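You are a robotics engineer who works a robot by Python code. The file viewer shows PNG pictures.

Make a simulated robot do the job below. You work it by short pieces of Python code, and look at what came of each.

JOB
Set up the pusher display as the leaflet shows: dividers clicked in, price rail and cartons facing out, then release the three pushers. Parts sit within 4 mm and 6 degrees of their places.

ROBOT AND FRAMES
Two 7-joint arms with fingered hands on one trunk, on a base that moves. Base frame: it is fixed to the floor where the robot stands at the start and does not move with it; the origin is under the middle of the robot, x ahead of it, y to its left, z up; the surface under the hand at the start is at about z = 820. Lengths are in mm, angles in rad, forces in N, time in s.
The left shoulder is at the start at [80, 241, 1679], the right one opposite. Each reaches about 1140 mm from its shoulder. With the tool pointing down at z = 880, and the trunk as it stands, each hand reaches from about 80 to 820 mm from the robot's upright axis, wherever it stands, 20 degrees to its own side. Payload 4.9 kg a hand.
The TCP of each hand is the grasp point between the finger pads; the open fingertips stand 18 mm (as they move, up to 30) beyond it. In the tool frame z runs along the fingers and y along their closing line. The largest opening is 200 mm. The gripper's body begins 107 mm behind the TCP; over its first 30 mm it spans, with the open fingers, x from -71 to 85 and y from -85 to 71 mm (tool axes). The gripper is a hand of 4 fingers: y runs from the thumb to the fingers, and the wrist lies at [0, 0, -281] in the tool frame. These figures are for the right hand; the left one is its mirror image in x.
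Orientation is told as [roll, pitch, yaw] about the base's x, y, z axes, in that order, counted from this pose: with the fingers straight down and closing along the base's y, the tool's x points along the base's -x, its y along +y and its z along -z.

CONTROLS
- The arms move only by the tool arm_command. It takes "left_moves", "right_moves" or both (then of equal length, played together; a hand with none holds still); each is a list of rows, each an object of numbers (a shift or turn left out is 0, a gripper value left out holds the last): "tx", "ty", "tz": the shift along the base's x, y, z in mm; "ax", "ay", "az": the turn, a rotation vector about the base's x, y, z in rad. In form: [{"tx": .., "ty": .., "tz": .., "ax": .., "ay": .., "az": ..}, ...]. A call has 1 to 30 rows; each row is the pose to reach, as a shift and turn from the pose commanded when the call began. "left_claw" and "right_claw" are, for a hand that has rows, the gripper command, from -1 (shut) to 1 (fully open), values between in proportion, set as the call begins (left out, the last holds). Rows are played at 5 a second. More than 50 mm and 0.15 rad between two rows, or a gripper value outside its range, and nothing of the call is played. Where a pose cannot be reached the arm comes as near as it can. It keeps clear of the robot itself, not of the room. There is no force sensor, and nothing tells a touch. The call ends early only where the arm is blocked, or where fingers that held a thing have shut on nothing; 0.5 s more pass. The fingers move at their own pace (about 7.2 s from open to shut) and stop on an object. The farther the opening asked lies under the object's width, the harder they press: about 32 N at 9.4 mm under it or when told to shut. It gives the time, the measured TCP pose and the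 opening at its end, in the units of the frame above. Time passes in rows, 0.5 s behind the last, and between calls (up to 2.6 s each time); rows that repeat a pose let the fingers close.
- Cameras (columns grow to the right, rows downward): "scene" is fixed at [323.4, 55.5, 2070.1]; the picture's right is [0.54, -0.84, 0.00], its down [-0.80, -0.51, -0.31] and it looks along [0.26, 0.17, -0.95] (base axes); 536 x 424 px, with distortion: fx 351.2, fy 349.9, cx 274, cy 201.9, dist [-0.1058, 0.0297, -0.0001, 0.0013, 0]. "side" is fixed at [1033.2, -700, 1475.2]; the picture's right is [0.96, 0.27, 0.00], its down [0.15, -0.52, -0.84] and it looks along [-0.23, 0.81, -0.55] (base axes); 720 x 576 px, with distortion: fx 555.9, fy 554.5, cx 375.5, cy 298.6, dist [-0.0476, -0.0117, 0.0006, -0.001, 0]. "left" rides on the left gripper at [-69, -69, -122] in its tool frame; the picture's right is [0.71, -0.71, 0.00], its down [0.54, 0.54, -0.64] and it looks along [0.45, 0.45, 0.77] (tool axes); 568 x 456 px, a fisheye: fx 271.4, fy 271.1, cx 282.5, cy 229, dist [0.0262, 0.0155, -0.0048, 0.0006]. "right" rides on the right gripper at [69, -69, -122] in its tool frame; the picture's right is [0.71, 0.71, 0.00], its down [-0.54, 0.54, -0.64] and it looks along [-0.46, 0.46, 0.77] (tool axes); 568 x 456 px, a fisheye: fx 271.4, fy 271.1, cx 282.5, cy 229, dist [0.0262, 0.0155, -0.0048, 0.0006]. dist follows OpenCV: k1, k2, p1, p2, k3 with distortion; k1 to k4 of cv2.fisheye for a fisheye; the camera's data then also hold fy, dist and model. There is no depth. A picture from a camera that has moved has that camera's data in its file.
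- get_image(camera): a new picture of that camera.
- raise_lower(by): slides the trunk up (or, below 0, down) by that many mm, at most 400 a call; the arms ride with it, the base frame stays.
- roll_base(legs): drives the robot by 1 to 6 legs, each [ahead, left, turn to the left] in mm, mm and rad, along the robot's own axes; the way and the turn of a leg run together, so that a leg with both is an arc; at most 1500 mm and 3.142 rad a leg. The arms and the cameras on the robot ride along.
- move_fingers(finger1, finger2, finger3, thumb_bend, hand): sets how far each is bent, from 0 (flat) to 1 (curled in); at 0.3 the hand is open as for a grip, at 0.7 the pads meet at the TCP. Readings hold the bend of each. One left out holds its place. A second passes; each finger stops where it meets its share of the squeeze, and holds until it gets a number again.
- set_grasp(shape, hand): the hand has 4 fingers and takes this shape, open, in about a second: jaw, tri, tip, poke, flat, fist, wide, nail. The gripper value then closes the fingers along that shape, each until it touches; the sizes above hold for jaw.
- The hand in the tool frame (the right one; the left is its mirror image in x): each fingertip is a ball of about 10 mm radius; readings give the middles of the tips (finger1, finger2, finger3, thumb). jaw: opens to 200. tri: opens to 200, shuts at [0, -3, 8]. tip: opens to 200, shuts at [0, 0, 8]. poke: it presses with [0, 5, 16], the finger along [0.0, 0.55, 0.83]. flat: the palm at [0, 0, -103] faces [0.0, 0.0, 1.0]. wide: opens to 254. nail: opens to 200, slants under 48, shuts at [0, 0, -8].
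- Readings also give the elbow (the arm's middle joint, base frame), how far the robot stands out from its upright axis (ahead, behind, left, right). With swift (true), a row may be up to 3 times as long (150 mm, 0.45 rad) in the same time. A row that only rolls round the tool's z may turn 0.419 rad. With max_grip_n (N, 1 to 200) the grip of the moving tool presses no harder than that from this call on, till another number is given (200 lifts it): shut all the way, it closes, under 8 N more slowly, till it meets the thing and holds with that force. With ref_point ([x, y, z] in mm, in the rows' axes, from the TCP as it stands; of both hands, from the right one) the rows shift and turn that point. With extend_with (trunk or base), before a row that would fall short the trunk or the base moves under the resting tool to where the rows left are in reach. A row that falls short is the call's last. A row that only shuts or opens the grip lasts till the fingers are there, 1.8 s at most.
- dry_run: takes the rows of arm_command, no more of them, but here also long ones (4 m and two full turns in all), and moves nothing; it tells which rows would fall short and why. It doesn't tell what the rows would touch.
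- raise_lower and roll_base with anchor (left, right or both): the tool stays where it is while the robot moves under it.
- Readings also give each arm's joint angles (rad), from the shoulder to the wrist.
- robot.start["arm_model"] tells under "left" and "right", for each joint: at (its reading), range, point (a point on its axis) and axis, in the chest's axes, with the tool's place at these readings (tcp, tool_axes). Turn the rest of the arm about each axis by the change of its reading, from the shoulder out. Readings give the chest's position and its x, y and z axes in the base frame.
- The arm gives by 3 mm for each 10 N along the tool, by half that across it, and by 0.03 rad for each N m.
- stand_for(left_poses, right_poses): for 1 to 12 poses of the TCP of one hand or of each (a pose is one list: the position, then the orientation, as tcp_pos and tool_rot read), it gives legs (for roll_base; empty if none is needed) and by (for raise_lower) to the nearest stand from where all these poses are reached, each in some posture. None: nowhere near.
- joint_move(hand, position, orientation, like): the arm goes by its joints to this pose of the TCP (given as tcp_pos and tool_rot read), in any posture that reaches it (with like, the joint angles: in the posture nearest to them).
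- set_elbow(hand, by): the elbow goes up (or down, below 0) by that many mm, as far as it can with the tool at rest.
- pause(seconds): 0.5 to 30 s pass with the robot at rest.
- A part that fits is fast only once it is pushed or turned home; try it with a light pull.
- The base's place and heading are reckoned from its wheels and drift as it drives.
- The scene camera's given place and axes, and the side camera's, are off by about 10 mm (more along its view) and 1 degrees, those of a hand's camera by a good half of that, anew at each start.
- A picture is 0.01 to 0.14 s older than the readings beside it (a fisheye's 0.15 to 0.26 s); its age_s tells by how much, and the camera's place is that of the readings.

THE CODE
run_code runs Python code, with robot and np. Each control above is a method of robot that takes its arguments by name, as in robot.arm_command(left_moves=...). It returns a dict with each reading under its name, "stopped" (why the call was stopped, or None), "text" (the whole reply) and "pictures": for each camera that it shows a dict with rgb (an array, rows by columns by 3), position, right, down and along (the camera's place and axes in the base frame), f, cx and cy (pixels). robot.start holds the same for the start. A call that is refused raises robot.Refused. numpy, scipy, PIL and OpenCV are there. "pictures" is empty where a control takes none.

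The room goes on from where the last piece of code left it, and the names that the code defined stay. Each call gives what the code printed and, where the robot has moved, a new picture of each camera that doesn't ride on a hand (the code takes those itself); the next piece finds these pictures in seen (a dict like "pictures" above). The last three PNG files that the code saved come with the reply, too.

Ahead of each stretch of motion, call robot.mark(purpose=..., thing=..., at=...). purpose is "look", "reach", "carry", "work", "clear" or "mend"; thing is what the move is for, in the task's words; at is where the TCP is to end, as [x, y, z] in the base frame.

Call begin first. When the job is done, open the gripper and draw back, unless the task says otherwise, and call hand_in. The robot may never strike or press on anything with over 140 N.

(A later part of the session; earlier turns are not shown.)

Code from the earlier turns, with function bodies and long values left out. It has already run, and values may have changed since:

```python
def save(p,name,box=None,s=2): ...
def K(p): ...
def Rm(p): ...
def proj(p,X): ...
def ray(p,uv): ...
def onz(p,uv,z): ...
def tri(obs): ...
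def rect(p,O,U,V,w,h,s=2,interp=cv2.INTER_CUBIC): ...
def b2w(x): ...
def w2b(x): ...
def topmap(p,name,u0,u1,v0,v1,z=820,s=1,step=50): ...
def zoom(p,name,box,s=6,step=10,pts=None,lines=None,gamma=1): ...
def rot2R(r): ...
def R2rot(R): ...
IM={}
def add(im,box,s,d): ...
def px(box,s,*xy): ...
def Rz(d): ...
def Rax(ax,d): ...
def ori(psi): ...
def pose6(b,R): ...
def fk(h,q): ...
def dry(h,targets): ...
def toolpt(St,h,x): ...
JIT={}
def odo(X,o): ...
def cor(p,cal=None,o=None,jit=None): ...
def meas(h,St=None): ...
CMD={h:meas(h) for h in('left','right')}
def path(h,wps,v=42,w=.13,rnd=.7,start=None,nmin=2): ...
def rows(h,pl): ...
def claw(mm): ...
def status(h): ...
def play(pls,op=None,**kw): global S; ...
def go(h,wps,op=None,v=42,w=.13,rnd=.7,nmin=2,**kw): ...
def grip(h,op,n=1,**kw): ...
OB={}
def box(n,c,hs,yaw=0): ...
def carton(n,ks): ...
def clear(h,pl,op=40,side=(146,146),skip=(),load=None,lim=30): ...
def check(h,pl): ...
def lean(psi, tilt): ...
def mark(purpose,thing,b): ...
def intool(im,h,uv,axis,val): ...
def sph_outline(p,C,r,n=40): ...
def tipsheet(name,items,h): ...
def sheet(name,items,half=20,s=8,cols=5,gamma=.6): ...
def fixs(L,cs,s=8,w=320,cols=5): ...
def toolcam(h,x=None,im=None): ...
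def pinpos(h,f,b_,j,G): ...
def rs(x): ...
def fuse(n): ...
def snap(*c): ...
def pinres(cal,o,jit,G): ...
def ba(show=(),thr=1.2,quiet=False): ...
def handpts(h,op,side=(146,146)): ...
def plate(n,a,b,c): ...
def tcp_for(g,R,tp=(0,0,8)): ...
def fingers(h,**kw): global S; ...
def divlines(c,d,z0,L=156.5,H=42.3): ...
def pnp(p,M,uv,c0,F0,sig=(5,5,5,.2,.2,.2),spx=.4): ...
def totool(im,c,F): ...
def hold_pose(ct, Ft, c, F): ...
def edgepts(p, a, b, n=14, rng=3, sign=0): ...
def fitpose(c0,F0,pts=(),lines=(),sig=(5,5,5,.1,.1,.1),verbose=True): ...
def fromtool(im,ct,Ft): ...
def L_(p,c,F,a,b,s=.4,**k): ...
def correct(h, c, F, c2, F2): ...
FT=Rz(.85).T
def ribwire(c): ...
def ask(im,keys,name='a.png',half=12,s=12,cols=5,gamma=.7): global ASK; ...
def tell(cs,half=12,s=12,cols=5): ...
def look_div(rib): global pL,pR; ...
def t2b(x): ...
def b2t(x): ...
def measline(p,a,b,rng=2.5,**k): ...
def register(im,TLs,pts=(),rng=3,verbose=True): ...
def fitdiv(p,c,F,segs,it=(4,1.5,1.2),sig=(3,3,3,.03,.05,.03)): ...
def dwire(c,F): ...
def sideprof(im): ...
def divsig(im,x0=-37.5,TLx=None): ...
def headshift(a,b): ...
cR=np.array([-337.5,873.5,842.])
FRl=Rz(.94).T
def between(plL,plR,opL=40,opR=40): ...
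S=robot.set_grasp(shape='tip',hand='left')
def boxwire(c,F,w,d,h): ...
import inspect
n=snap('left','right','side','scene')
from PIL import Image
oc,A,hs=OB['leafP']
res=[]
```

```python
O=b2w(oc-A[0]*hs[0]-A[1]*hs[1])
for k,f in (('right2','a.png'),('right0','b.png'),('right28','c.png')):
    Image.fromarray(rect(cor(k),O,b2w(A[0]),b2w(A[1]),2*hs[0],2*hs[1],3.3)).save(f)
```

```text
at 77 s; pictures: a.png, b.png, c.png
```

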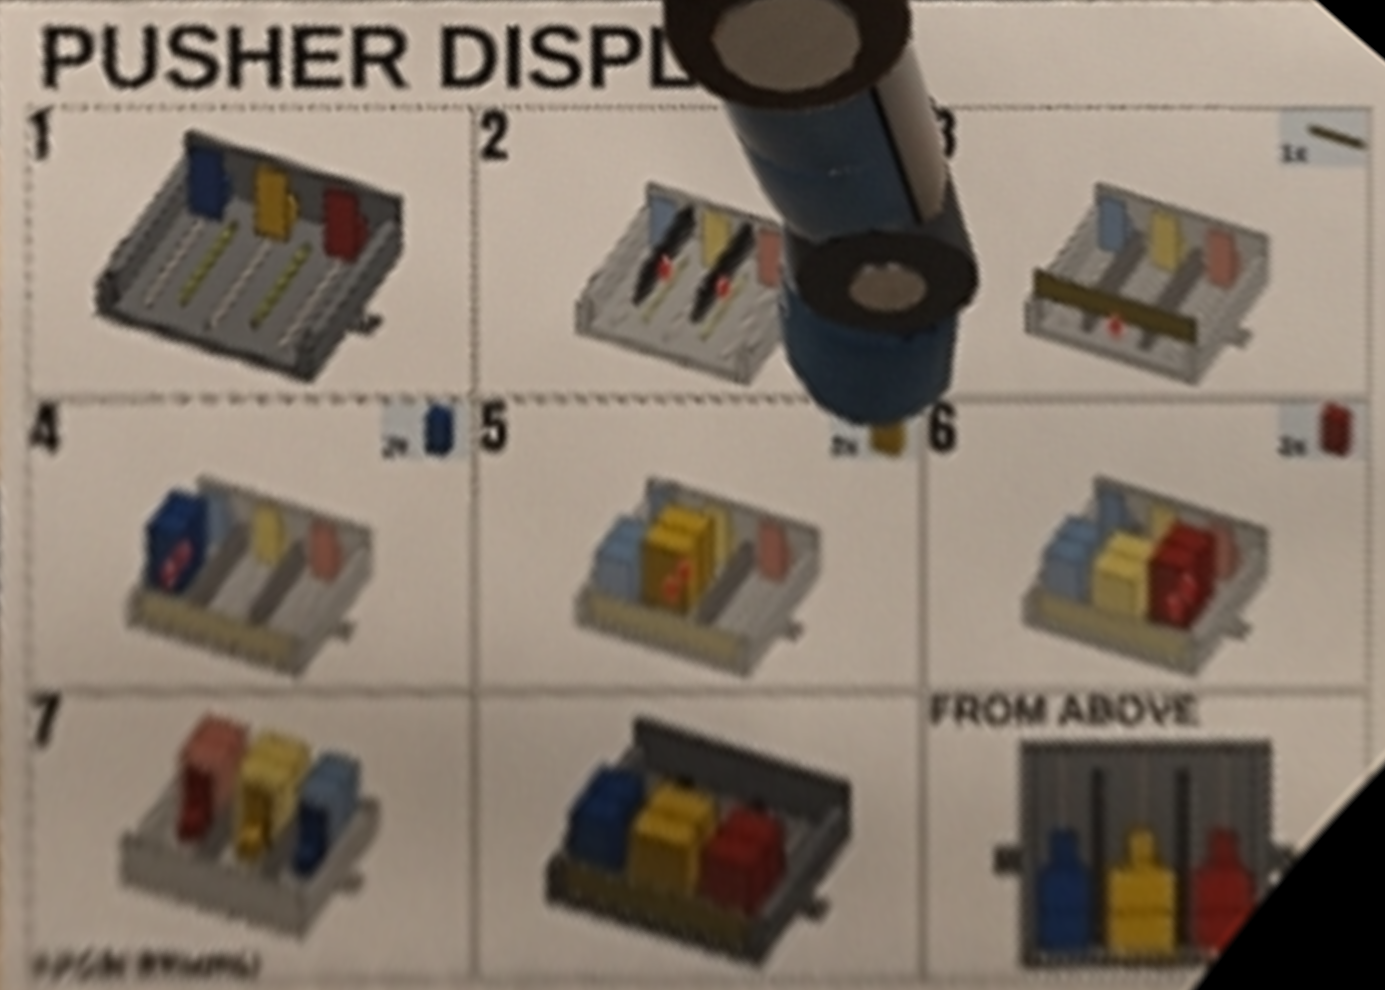

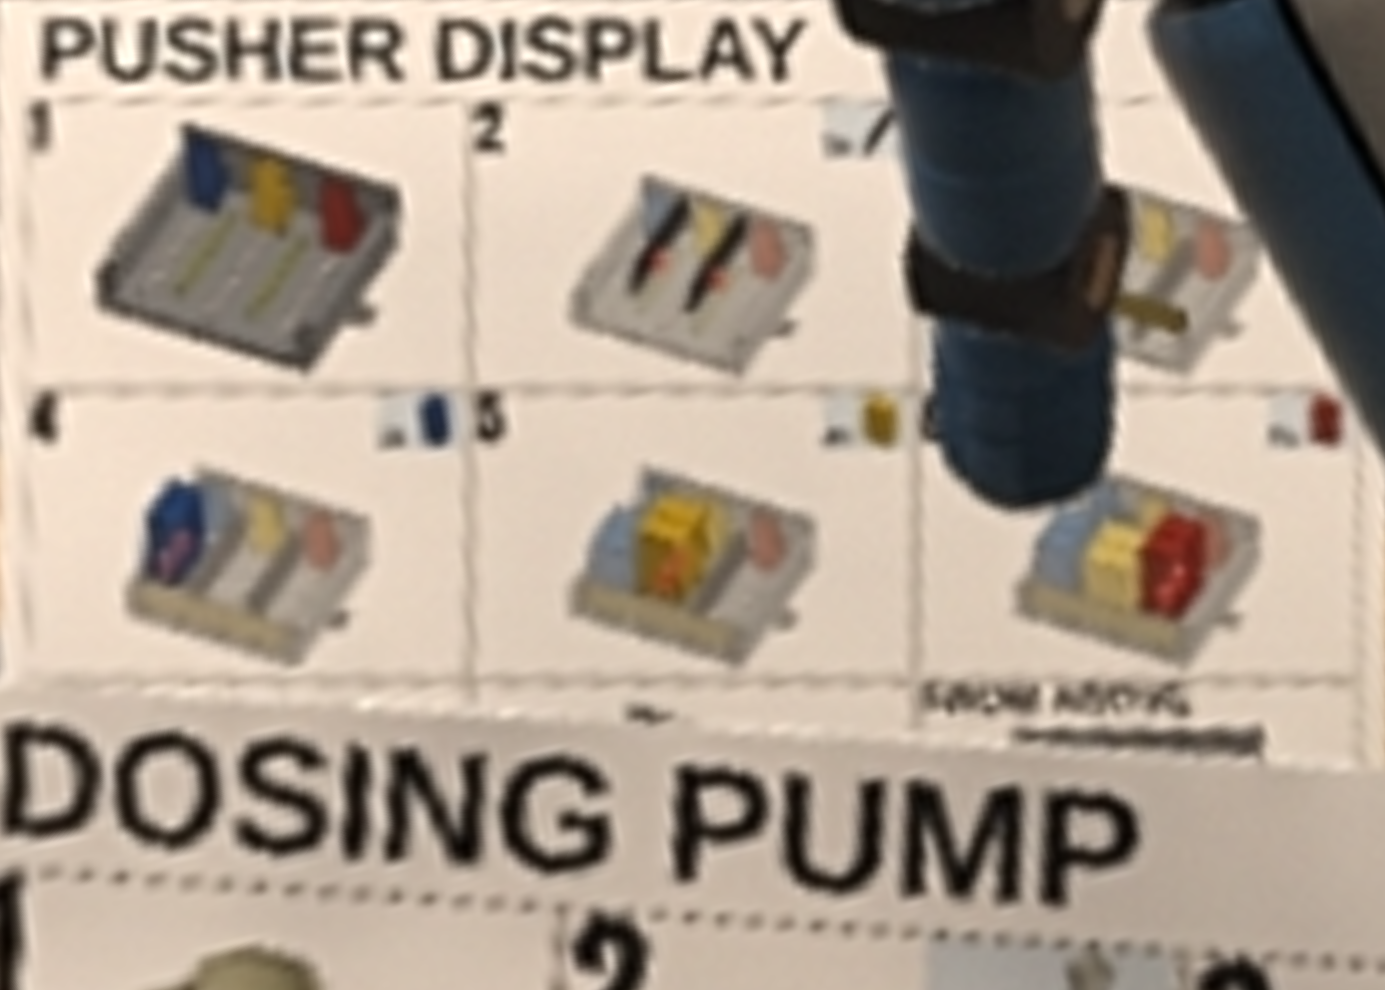

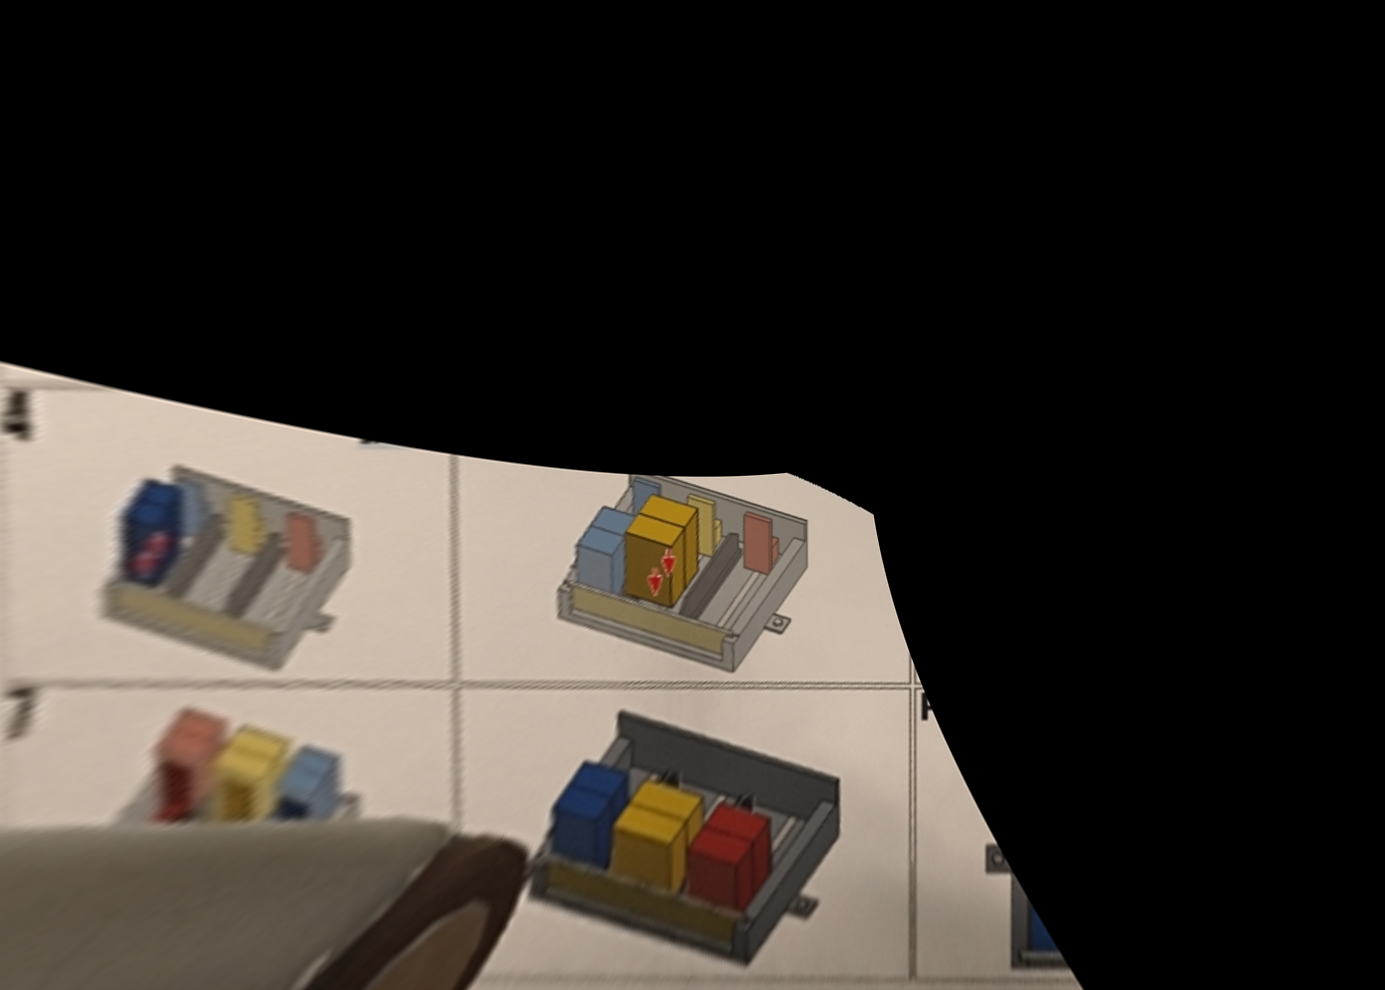

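```python
ctR,FtR=totool('left39',cR,FRl)
cRT=t2b([3.7,-84.3,1]); pT,RT=hold_pose(ctR,FtR,cRT,FT); print(pT,ctR)
p0=CMD['left'][0]
pl=path('left',[(p0+[0,0,25],None),(p0+[8,-6,100],None),([-215,720,985],RT),(pT+[-6,20,112],RT),(pT+[0,-1,54],RT)],v=36)
load=np.array([ctR+np.array([x,0,z])@FtR for x in np.linspace(-103,103,15) for z in(0,36)])
clear('left',pl,op=0,side=(138,138),skip=('rail',),load=load); check('left',pl)
print(np.array([p for p,_ in pl]))
```

```text
[-140.1  577.3  861.8] [-7.6  0.4 32.8]
clear 16 {'railstand': (6, 'load', 0), 'div1': (11, 'load', 15), 'div2': (11, 'load', 15), 'wallL': (23, 'load', 15), 'wallR': (23, 'load', 15)}
every row is in reach
[[-344.   873.3  887.9]
 [-342.1  871.9  917.1]
 [-337.7  867.9  948.7]
 [-326.7  855.5  969.4]
 [-307.9  832.9  976.2]
 [-286.5  806.9  978.5]
 [-264.9  780.6  980.5]
 [-243.3  754.3  982.4]
 [-222.5  727.5  983.6]
 [-203.8  699.3  982.8]
 [-186.9  669.9  980.4]
 [-170.3  640.5  977.6]
 [-155.2  612.9  971.5]
 [-145.6  592.8  953.5]
 [-141.5  581.2  928.7]
 [-140.1  576.3  915.8]]
at 77 s; pictures: scene, side
```

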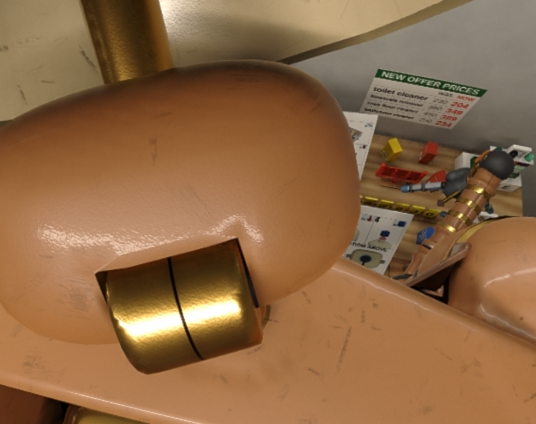

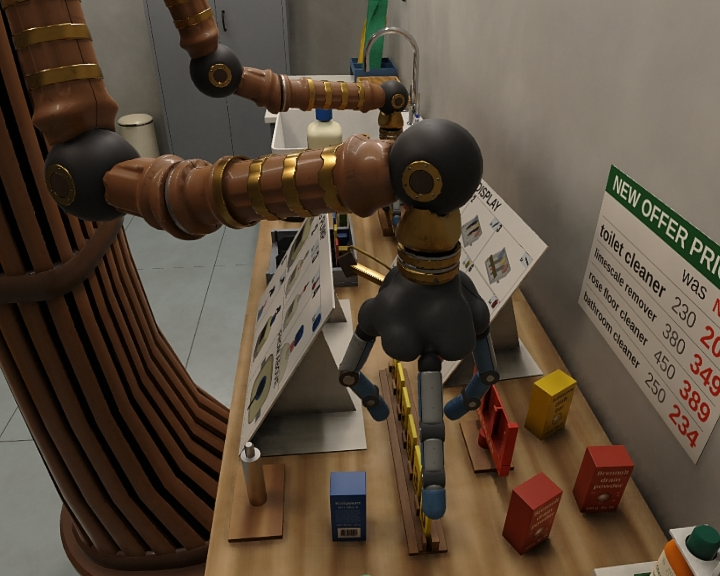

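```python
mark('carry','price rail',pT)
play({'left':pl})
n=snap('left','side'); im=n[0]
c,F=fromtool(im,ctR,FtR); print(b2t(c))
slot=[(b2w(t2b(a)),b2w(t2b(b))) for a,b in [((100,-80.4,32),(108,-80.4,32)),((108,-80.4,32),(108,-88.2,32)),((108,-88.2,32),(100,-88.2,32)),((-92.6,-80.4,32),(-100.6,-80.4,32)),((-100.6,-80.4,32),(-100.6,-88.2,32)),((-100.6,-88.2,32),(-92.6,-88.2,32)),((-92,-96,0),(100,-96,0))]]
zoom(cor(im),'a.png',(40,0,440,340),3.3,20)
zoom(cor(im),'b.png',(40,0,440,340),3.3,20,lines=boxwire(c,F,206,4.8,36)+slot,gamma=.6)
```

```text
left tcp [-139.5  575.3  915.8] err [ 0.5 -1.1 -0. ] roterr [0.1, 0.11, 0.18] w 124.5 elbow [-151.1  171.3 1281.5] q [0.141, -0.574, -0.187, 2.033, -0.101, -1.461, 0.03] 
  tips [[-137.5, 0.5, -9.1], [0.3, 10.2, 7.0], [138.3, 0.1, -9.3], [0.2, -7.9, 6.2]] bend [0.11, 0.7, 0.11, 0.71] chest z 1679.3 t 80.5
snap ['left40', 'side40']
[  4.1 -86.9  55.8]
at 81 s; pictures: scene, side, a.png, b.png
```

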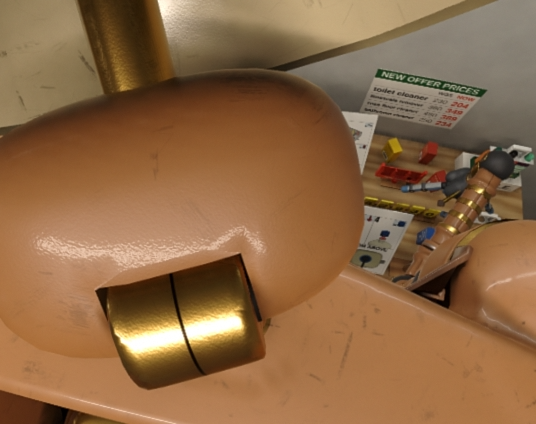

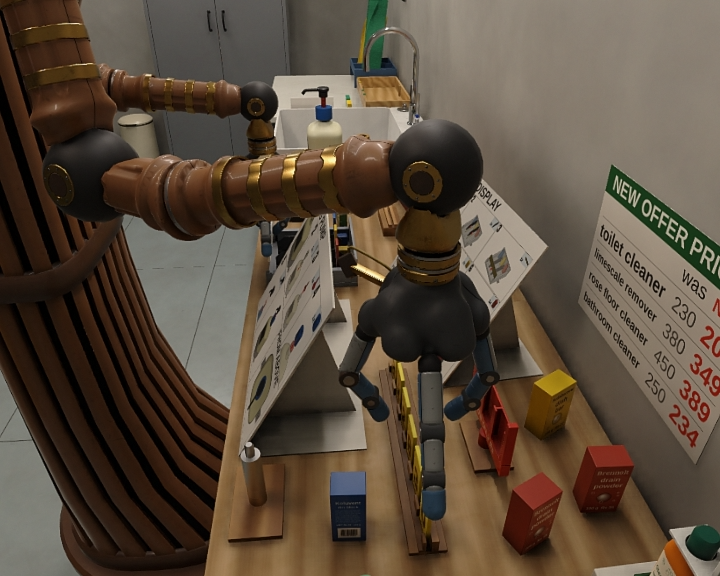

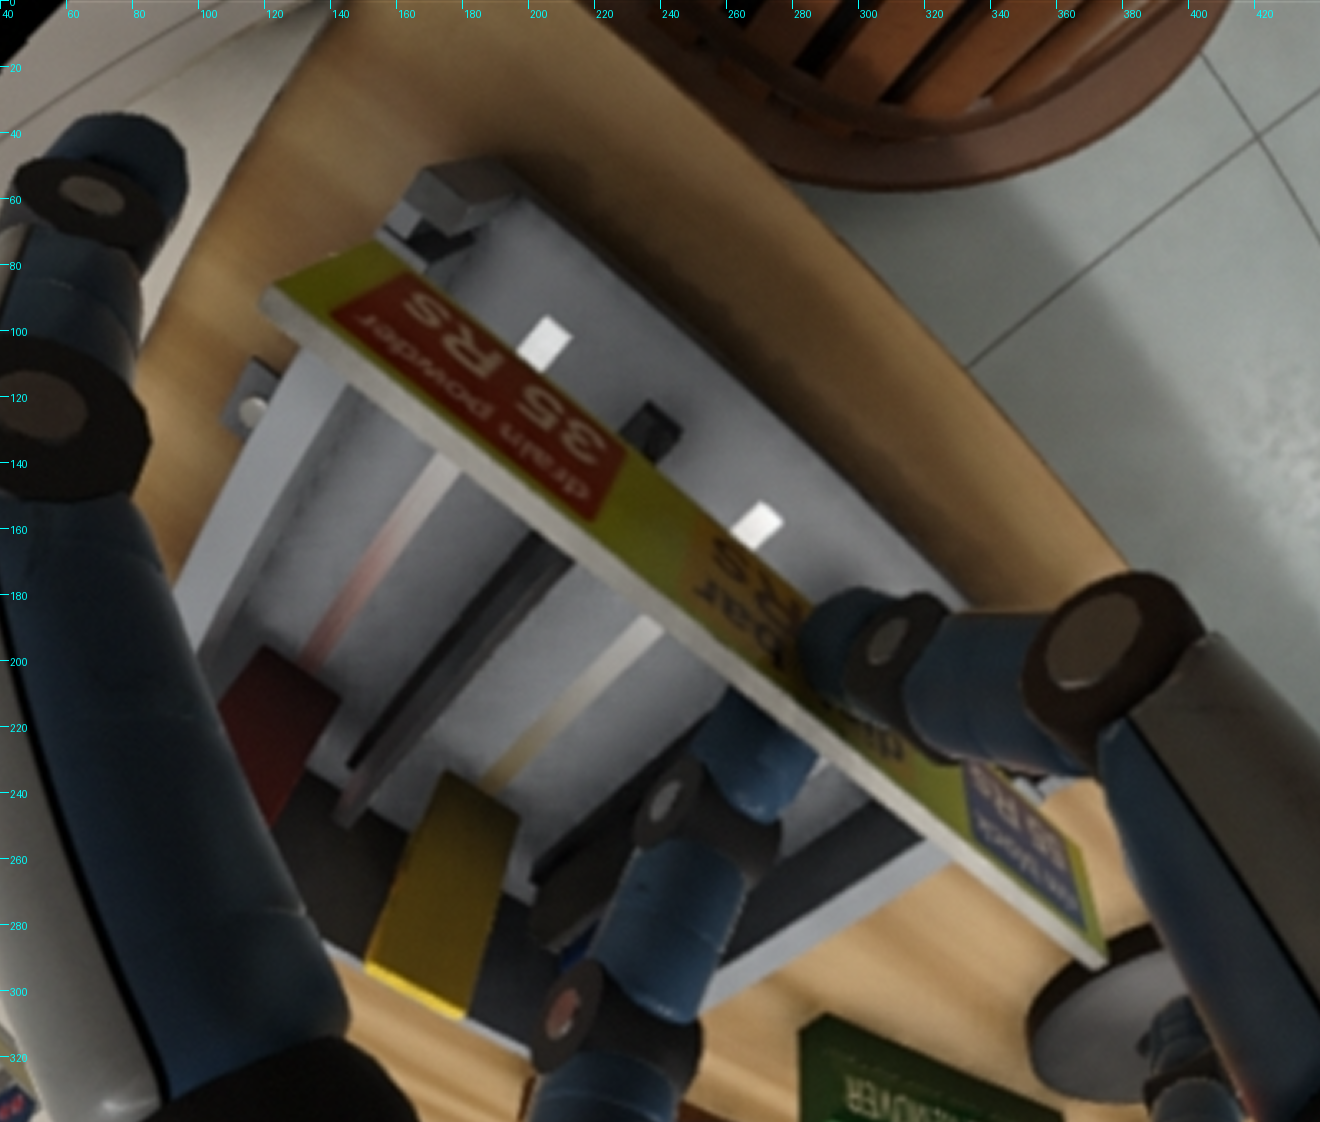

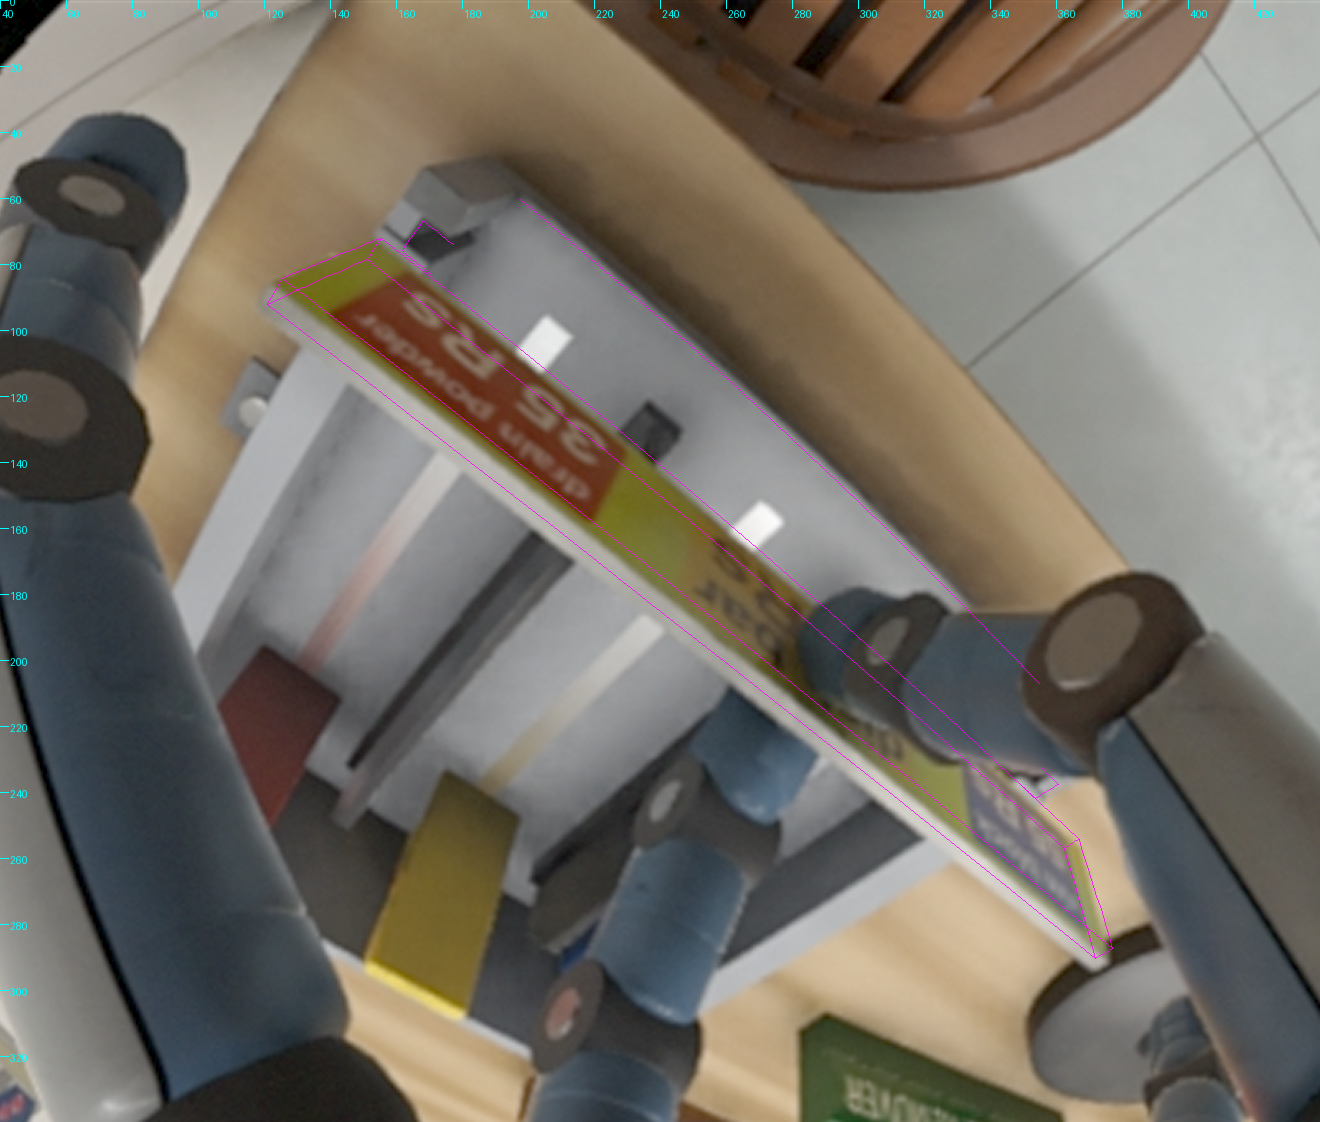

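```python
TLs=[((-30,-96,0),(95,-96,0)),((67.4,-20,.2),(67.4,50,.2)),((75.4,-20,.2),(75.4,50,.2)),((4,-20,.2),(4,50,.2)),((-4,-20,.2),(-4,50,.2)),((67.4,-76,.2),(67.4,-67,.2)),((75.4,-76,.2),(75.4,-67,.2)),((4,-76,.2),(4,-67,.2)),((-4,-76,.2),(-4,-67,.2)),((68.5,-77.5,.2),(74.5,-77.5,.2)),((-3,-77.5,.2),(3,-77.5,.2)),((100,-40,32),(100,40,32)),((-92.6,-40,32),(-92.6,30,32))]
p=register(im,TLs)
zoom(p,'a.png',(110,35,210,115),12,5,lines=boxwire(c,F,206,4.8,36)+slot,gamma=.6)
zoom(p,'b.png',(320,220,390,300),14,5,lines=boxwire(c,F,206,4.8,36)+slot,gamma=.9)
zoom(p,'c.png',(320,220,390,300),14,5,gamma=.9)
```

```text
reg left40 [-1.5  0.7  0.1] [-0.12, 0.04, 0.04] [1.1 1.1 1.3 0.7 1.  0.4 1.7 1.1 1.4 0.3 0.7 2.  0.4]
at 81 s; pictures: a.png, b.png, c.png
```

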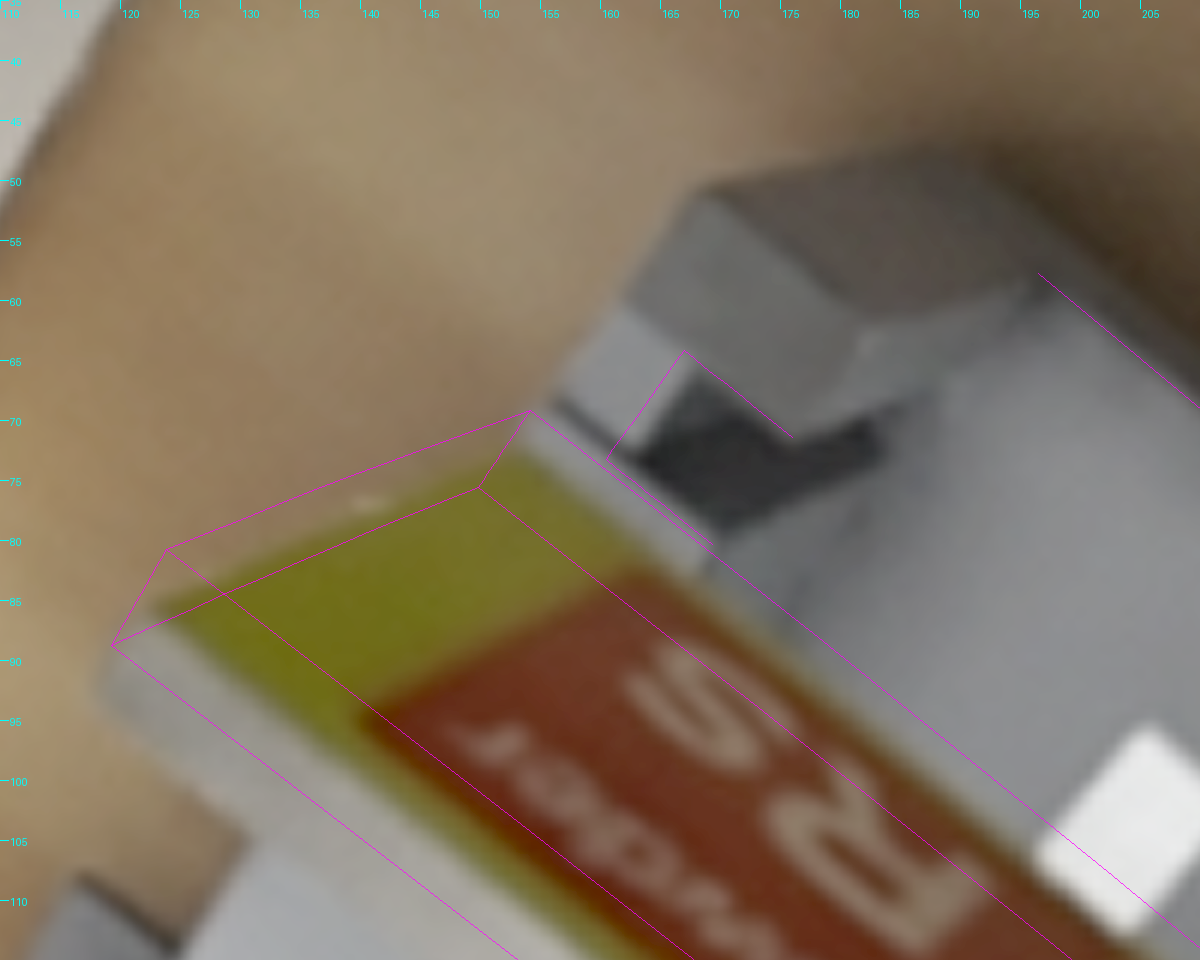

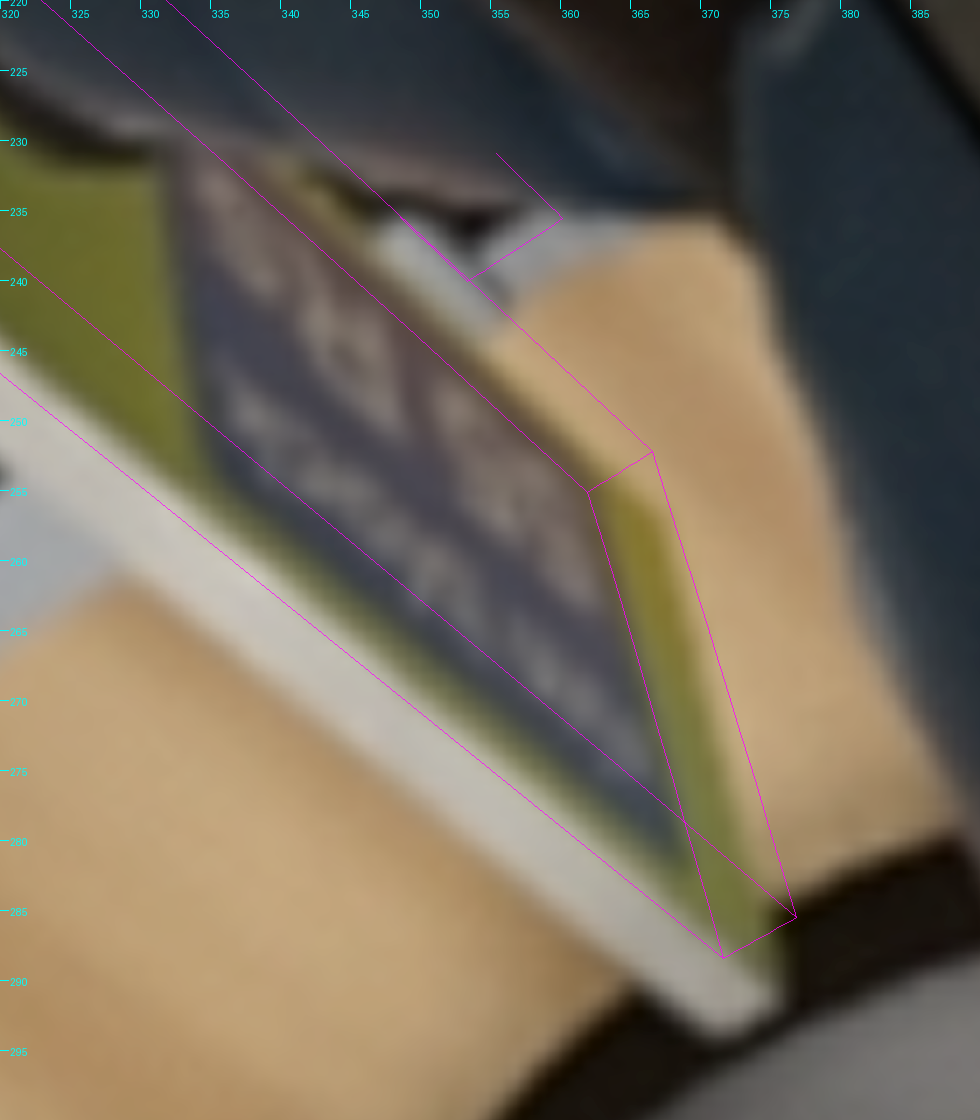

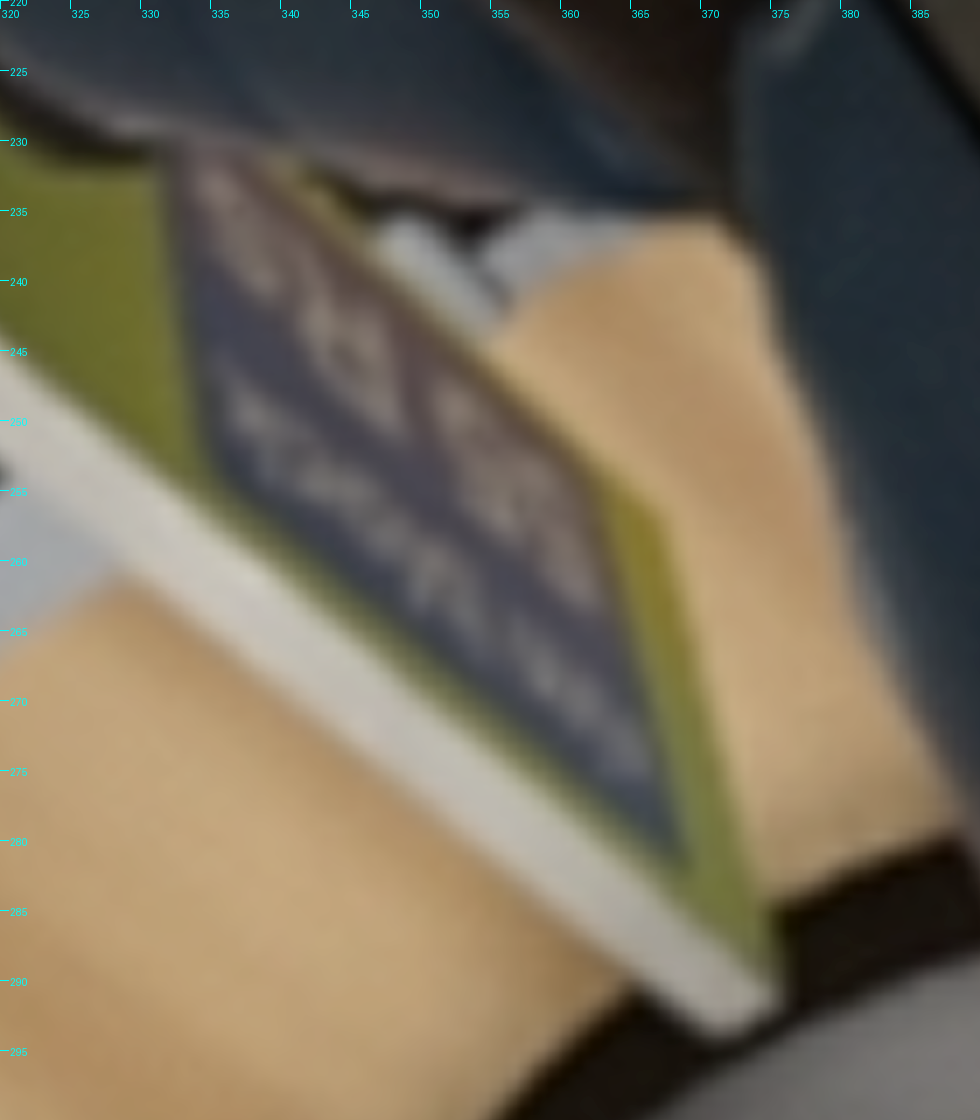

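```python
a=px((110,35),12,(517,447),(150,607),(92,697),(697,370),(640,456),(625,300),(555,398)); b=px((320,220),14,(661,510),(785,1001),(718,1043),(478,248),(535,207))
Lr=206
def fitrail(im,a,b,Lr=206,T=4.8,H=36):
    p=cor(im); c,F=fromtool(im,ctR,FtR); c=c+w2b(JIT[im][:3]@IM[im]['Rn'])+[0,.7,0]
    pts=[(p,(Lr/2,-T/2,0),a[0],.5),(p,(Lr/2,-T/2,H),a[1],.5),(p,(Lr/2,T/2,H),a[2],.6),(p,(-Lr/2,-T/2,0),b[0],.4),(p,(-Lr/2,-T/2,H),b[1],.4),(p,(-Lr/2,T/2,H),b[2],.4)]
    return fitpose(c,F,pts=pts,sig=(3,3,3,.1,.1,.1))
for Lr in(204,206,208):
    c1,F1=fitrail(im,a,b,Lr,4.8,36*Lr/206)
    print(Lr,[b2t(c1+np.array([x,0,z])@F1) for x in(-Lr/2,Lr/2) for z in (0,36)])
for z in (30,32,34): print(z,[b2t(x) for x in onz(p,np.r_[a[3:],b[3:]],828.1+z)] )
```

```text
fit shift [ 0.8 -0.8  4.1] rot [-1.1  0.6 -0.1] sd [0.3 0.4 0.7 0.5 0.6 0.3] res [1.6 0.9 0.6 1.8 1.  1.1]
204 [array([-98.7, -86.5,  61.2]), array([-98.2, -85.8,  97.2]), array([105.3, -86.2,  58.8]), array([105.8, -85.6,  94.8])]
fit shift [ 0.1 -0.2  2.6] rot [-1.1  0.6 -0.1] sd [0.3 0.4 0.7 0.5 0.6 0.3] res [1.6 1.  0.5 1.8 0.9 1.1]
206 [array([-100.3,  -85.9,   59.7]), array([-99.9, -85.2,  95.7]), array([105.7, -85.7,  57.4]), array([106.1, -85. ,  93.4])]
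fit shift [-0.5  0.3  1.2] rot [-1.1  0.6 -0.2] sd [0.3 0.4 0.7 0.5 0.6 0.3] res [1.6 1.  0.5 1.8 0.9 1.1]
208 [array([-101.9,  -85.3,   58.2]), array([-101.5,  -84.6,   94.2]), array([106.1, -85.2,  56. ]), array([106.5, -84.5,  92. ])]
30 [array([ 655.8, -431. ,   30. ]), array([ 661.3, -428.5,   30. ]), array([ 657.4, -436.6,   30. ]), array([ 664., -434.,   30.]), array([ 583.6, -236.3,   30. ]), array([ 579.1, -238.3,   30. ])]
32 [array([ 655. , -430.8,   32. ]), array([ 660.4, -428.3,   32. ]), array([ 656.6, -436.4,   32. ]), array([ 663.1, -433.8,   32. ]), array([ 583.5, -238.2,   32. ]), array([ 579.2, -240.2,   32. ])]
34 [array([ 654.2, -430.6,   34. ]), array([ 659.6, -428.2,   34. ]), array([ 655.8, -436.1,   34. ]), array([ 662.2, -433.6,   34. ]), array([ 583.5, -240.2,   34. ]), array([ 579.2, -242.2,   34. ])]
at 81 s; pictures: none, as the robot has not moved
```

```python
for z in (30,32,34): print(z,[b2t(w2b(x)) for x in onz(p,np.r_[a[3:],b[3:]],828.1+z)] )
zoom(cor('left37'),'a.png',(60,0,420,330),3.7,20,lines=boxwire(cR,FRl,206,4.8,36))
print(w2b(IM['left37']['tcp']))
```

```text
30 [array([107.2, -87.1,  30. ]), array([107. , -81.1,  30. ]), array([113.1, -87.7,  30. ]), array([113.1, -80.6,  30. ]), array([-100.4,  -81.9,   30. ]), array([-100.2,  -86.7,   30. ])]
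32 [array([106.7, -87.8,  32. ]), array([106.5, -81.8,  32. ]), array([112.5, -88.4,  32. ]), array([112.6, -81.4,  32. ]), array([-98.6, -82.6,  32. ]), array([-98.4, -87.4,  32. ])]
34 [array([106.3, -88.5,  34. ]), array([106. , -82.6,  34. ]), array([112., -89.,  34.]), array([112.1, -82.1,  34. ]), array([-96.8, -83.3,  34. ]), array([-96.6, -88.1,  34. ])]
[-344.3  872.5  919.5]
at 81 s; pictures: a.png
```

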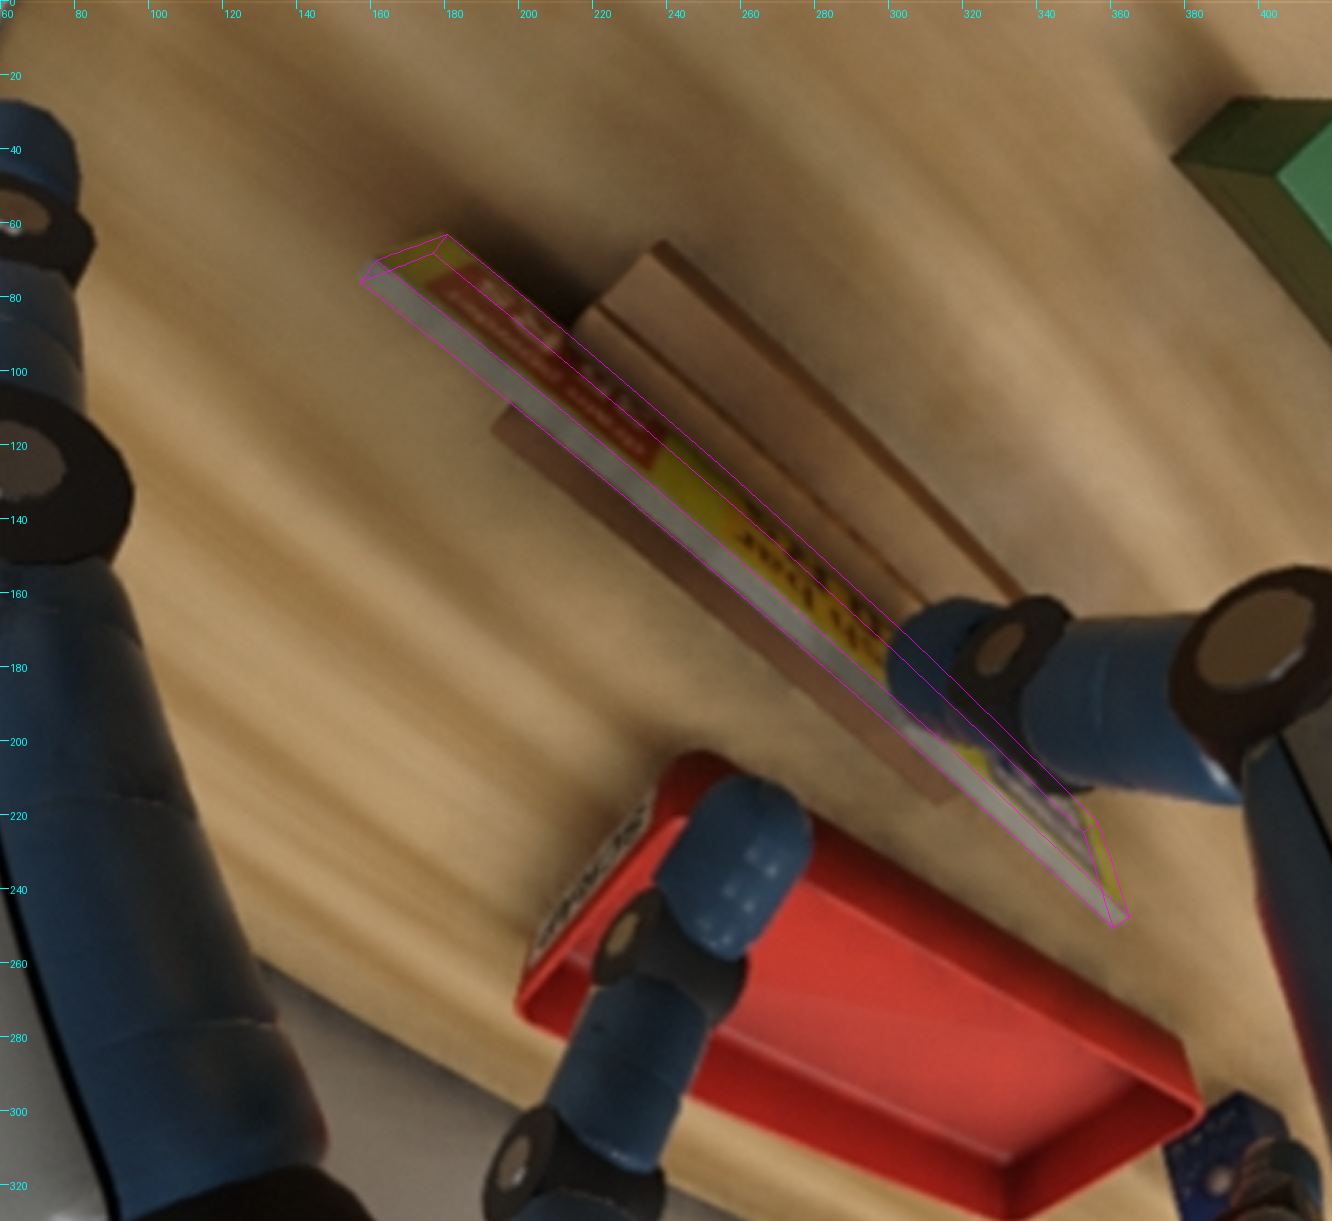

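```python
c1,F1=fitrail(im,a,b,206)
pc,Rc=correct('left',c1,F1,t2b([3.4,-84.3,36]),FT)
go('left',[(pc,Rc)],v=15)
n=snap('left'); im=n[0]
zoom(cor(im),'c.png',(40,0,440,340),3.3,20,gamma=.7,lines=[(b2w(t2b(x)),b2w(t2b(y))) for x,y in TLs])
zoom(cor(im),'a.png',(110,35,210,115),12,5,gamma=.6)
zoom(cor(im),'b.png',(320,220,390,300),14,5,gamma=.9)
```

```text
fit shift [ 0.1 -0.2  2.6] rot [-1.1  0.6 -0.1] sd [0.3 0.4 0.7 0.5 0.6 0.3] res [1.6 1.  0.5 1.8 0.9 1.1]
left tcp [-139.9  575.3  894.9] err [-0.1 -2.   1.7] roterr [0.19, -0.21, 0.08] w 124.5 elbow [-149.   166.8 1281.6] q [0.141, -0.572, -0.173, 1.976, -0.077, -1.384, 0.019] 
  tips [[-137.5, 0.5, -9.1], [0.3, 10.2, 7.0], [138.3, 0.1, -9.3], [0.2, -7.9, 6.2]] bend [0.11, 0.7, 0.11, 0.71] chest z 1679.3 t 81.7
snap ['left41']
at 82 s; pictures: scene, side, c.png, a.png, b.png
```

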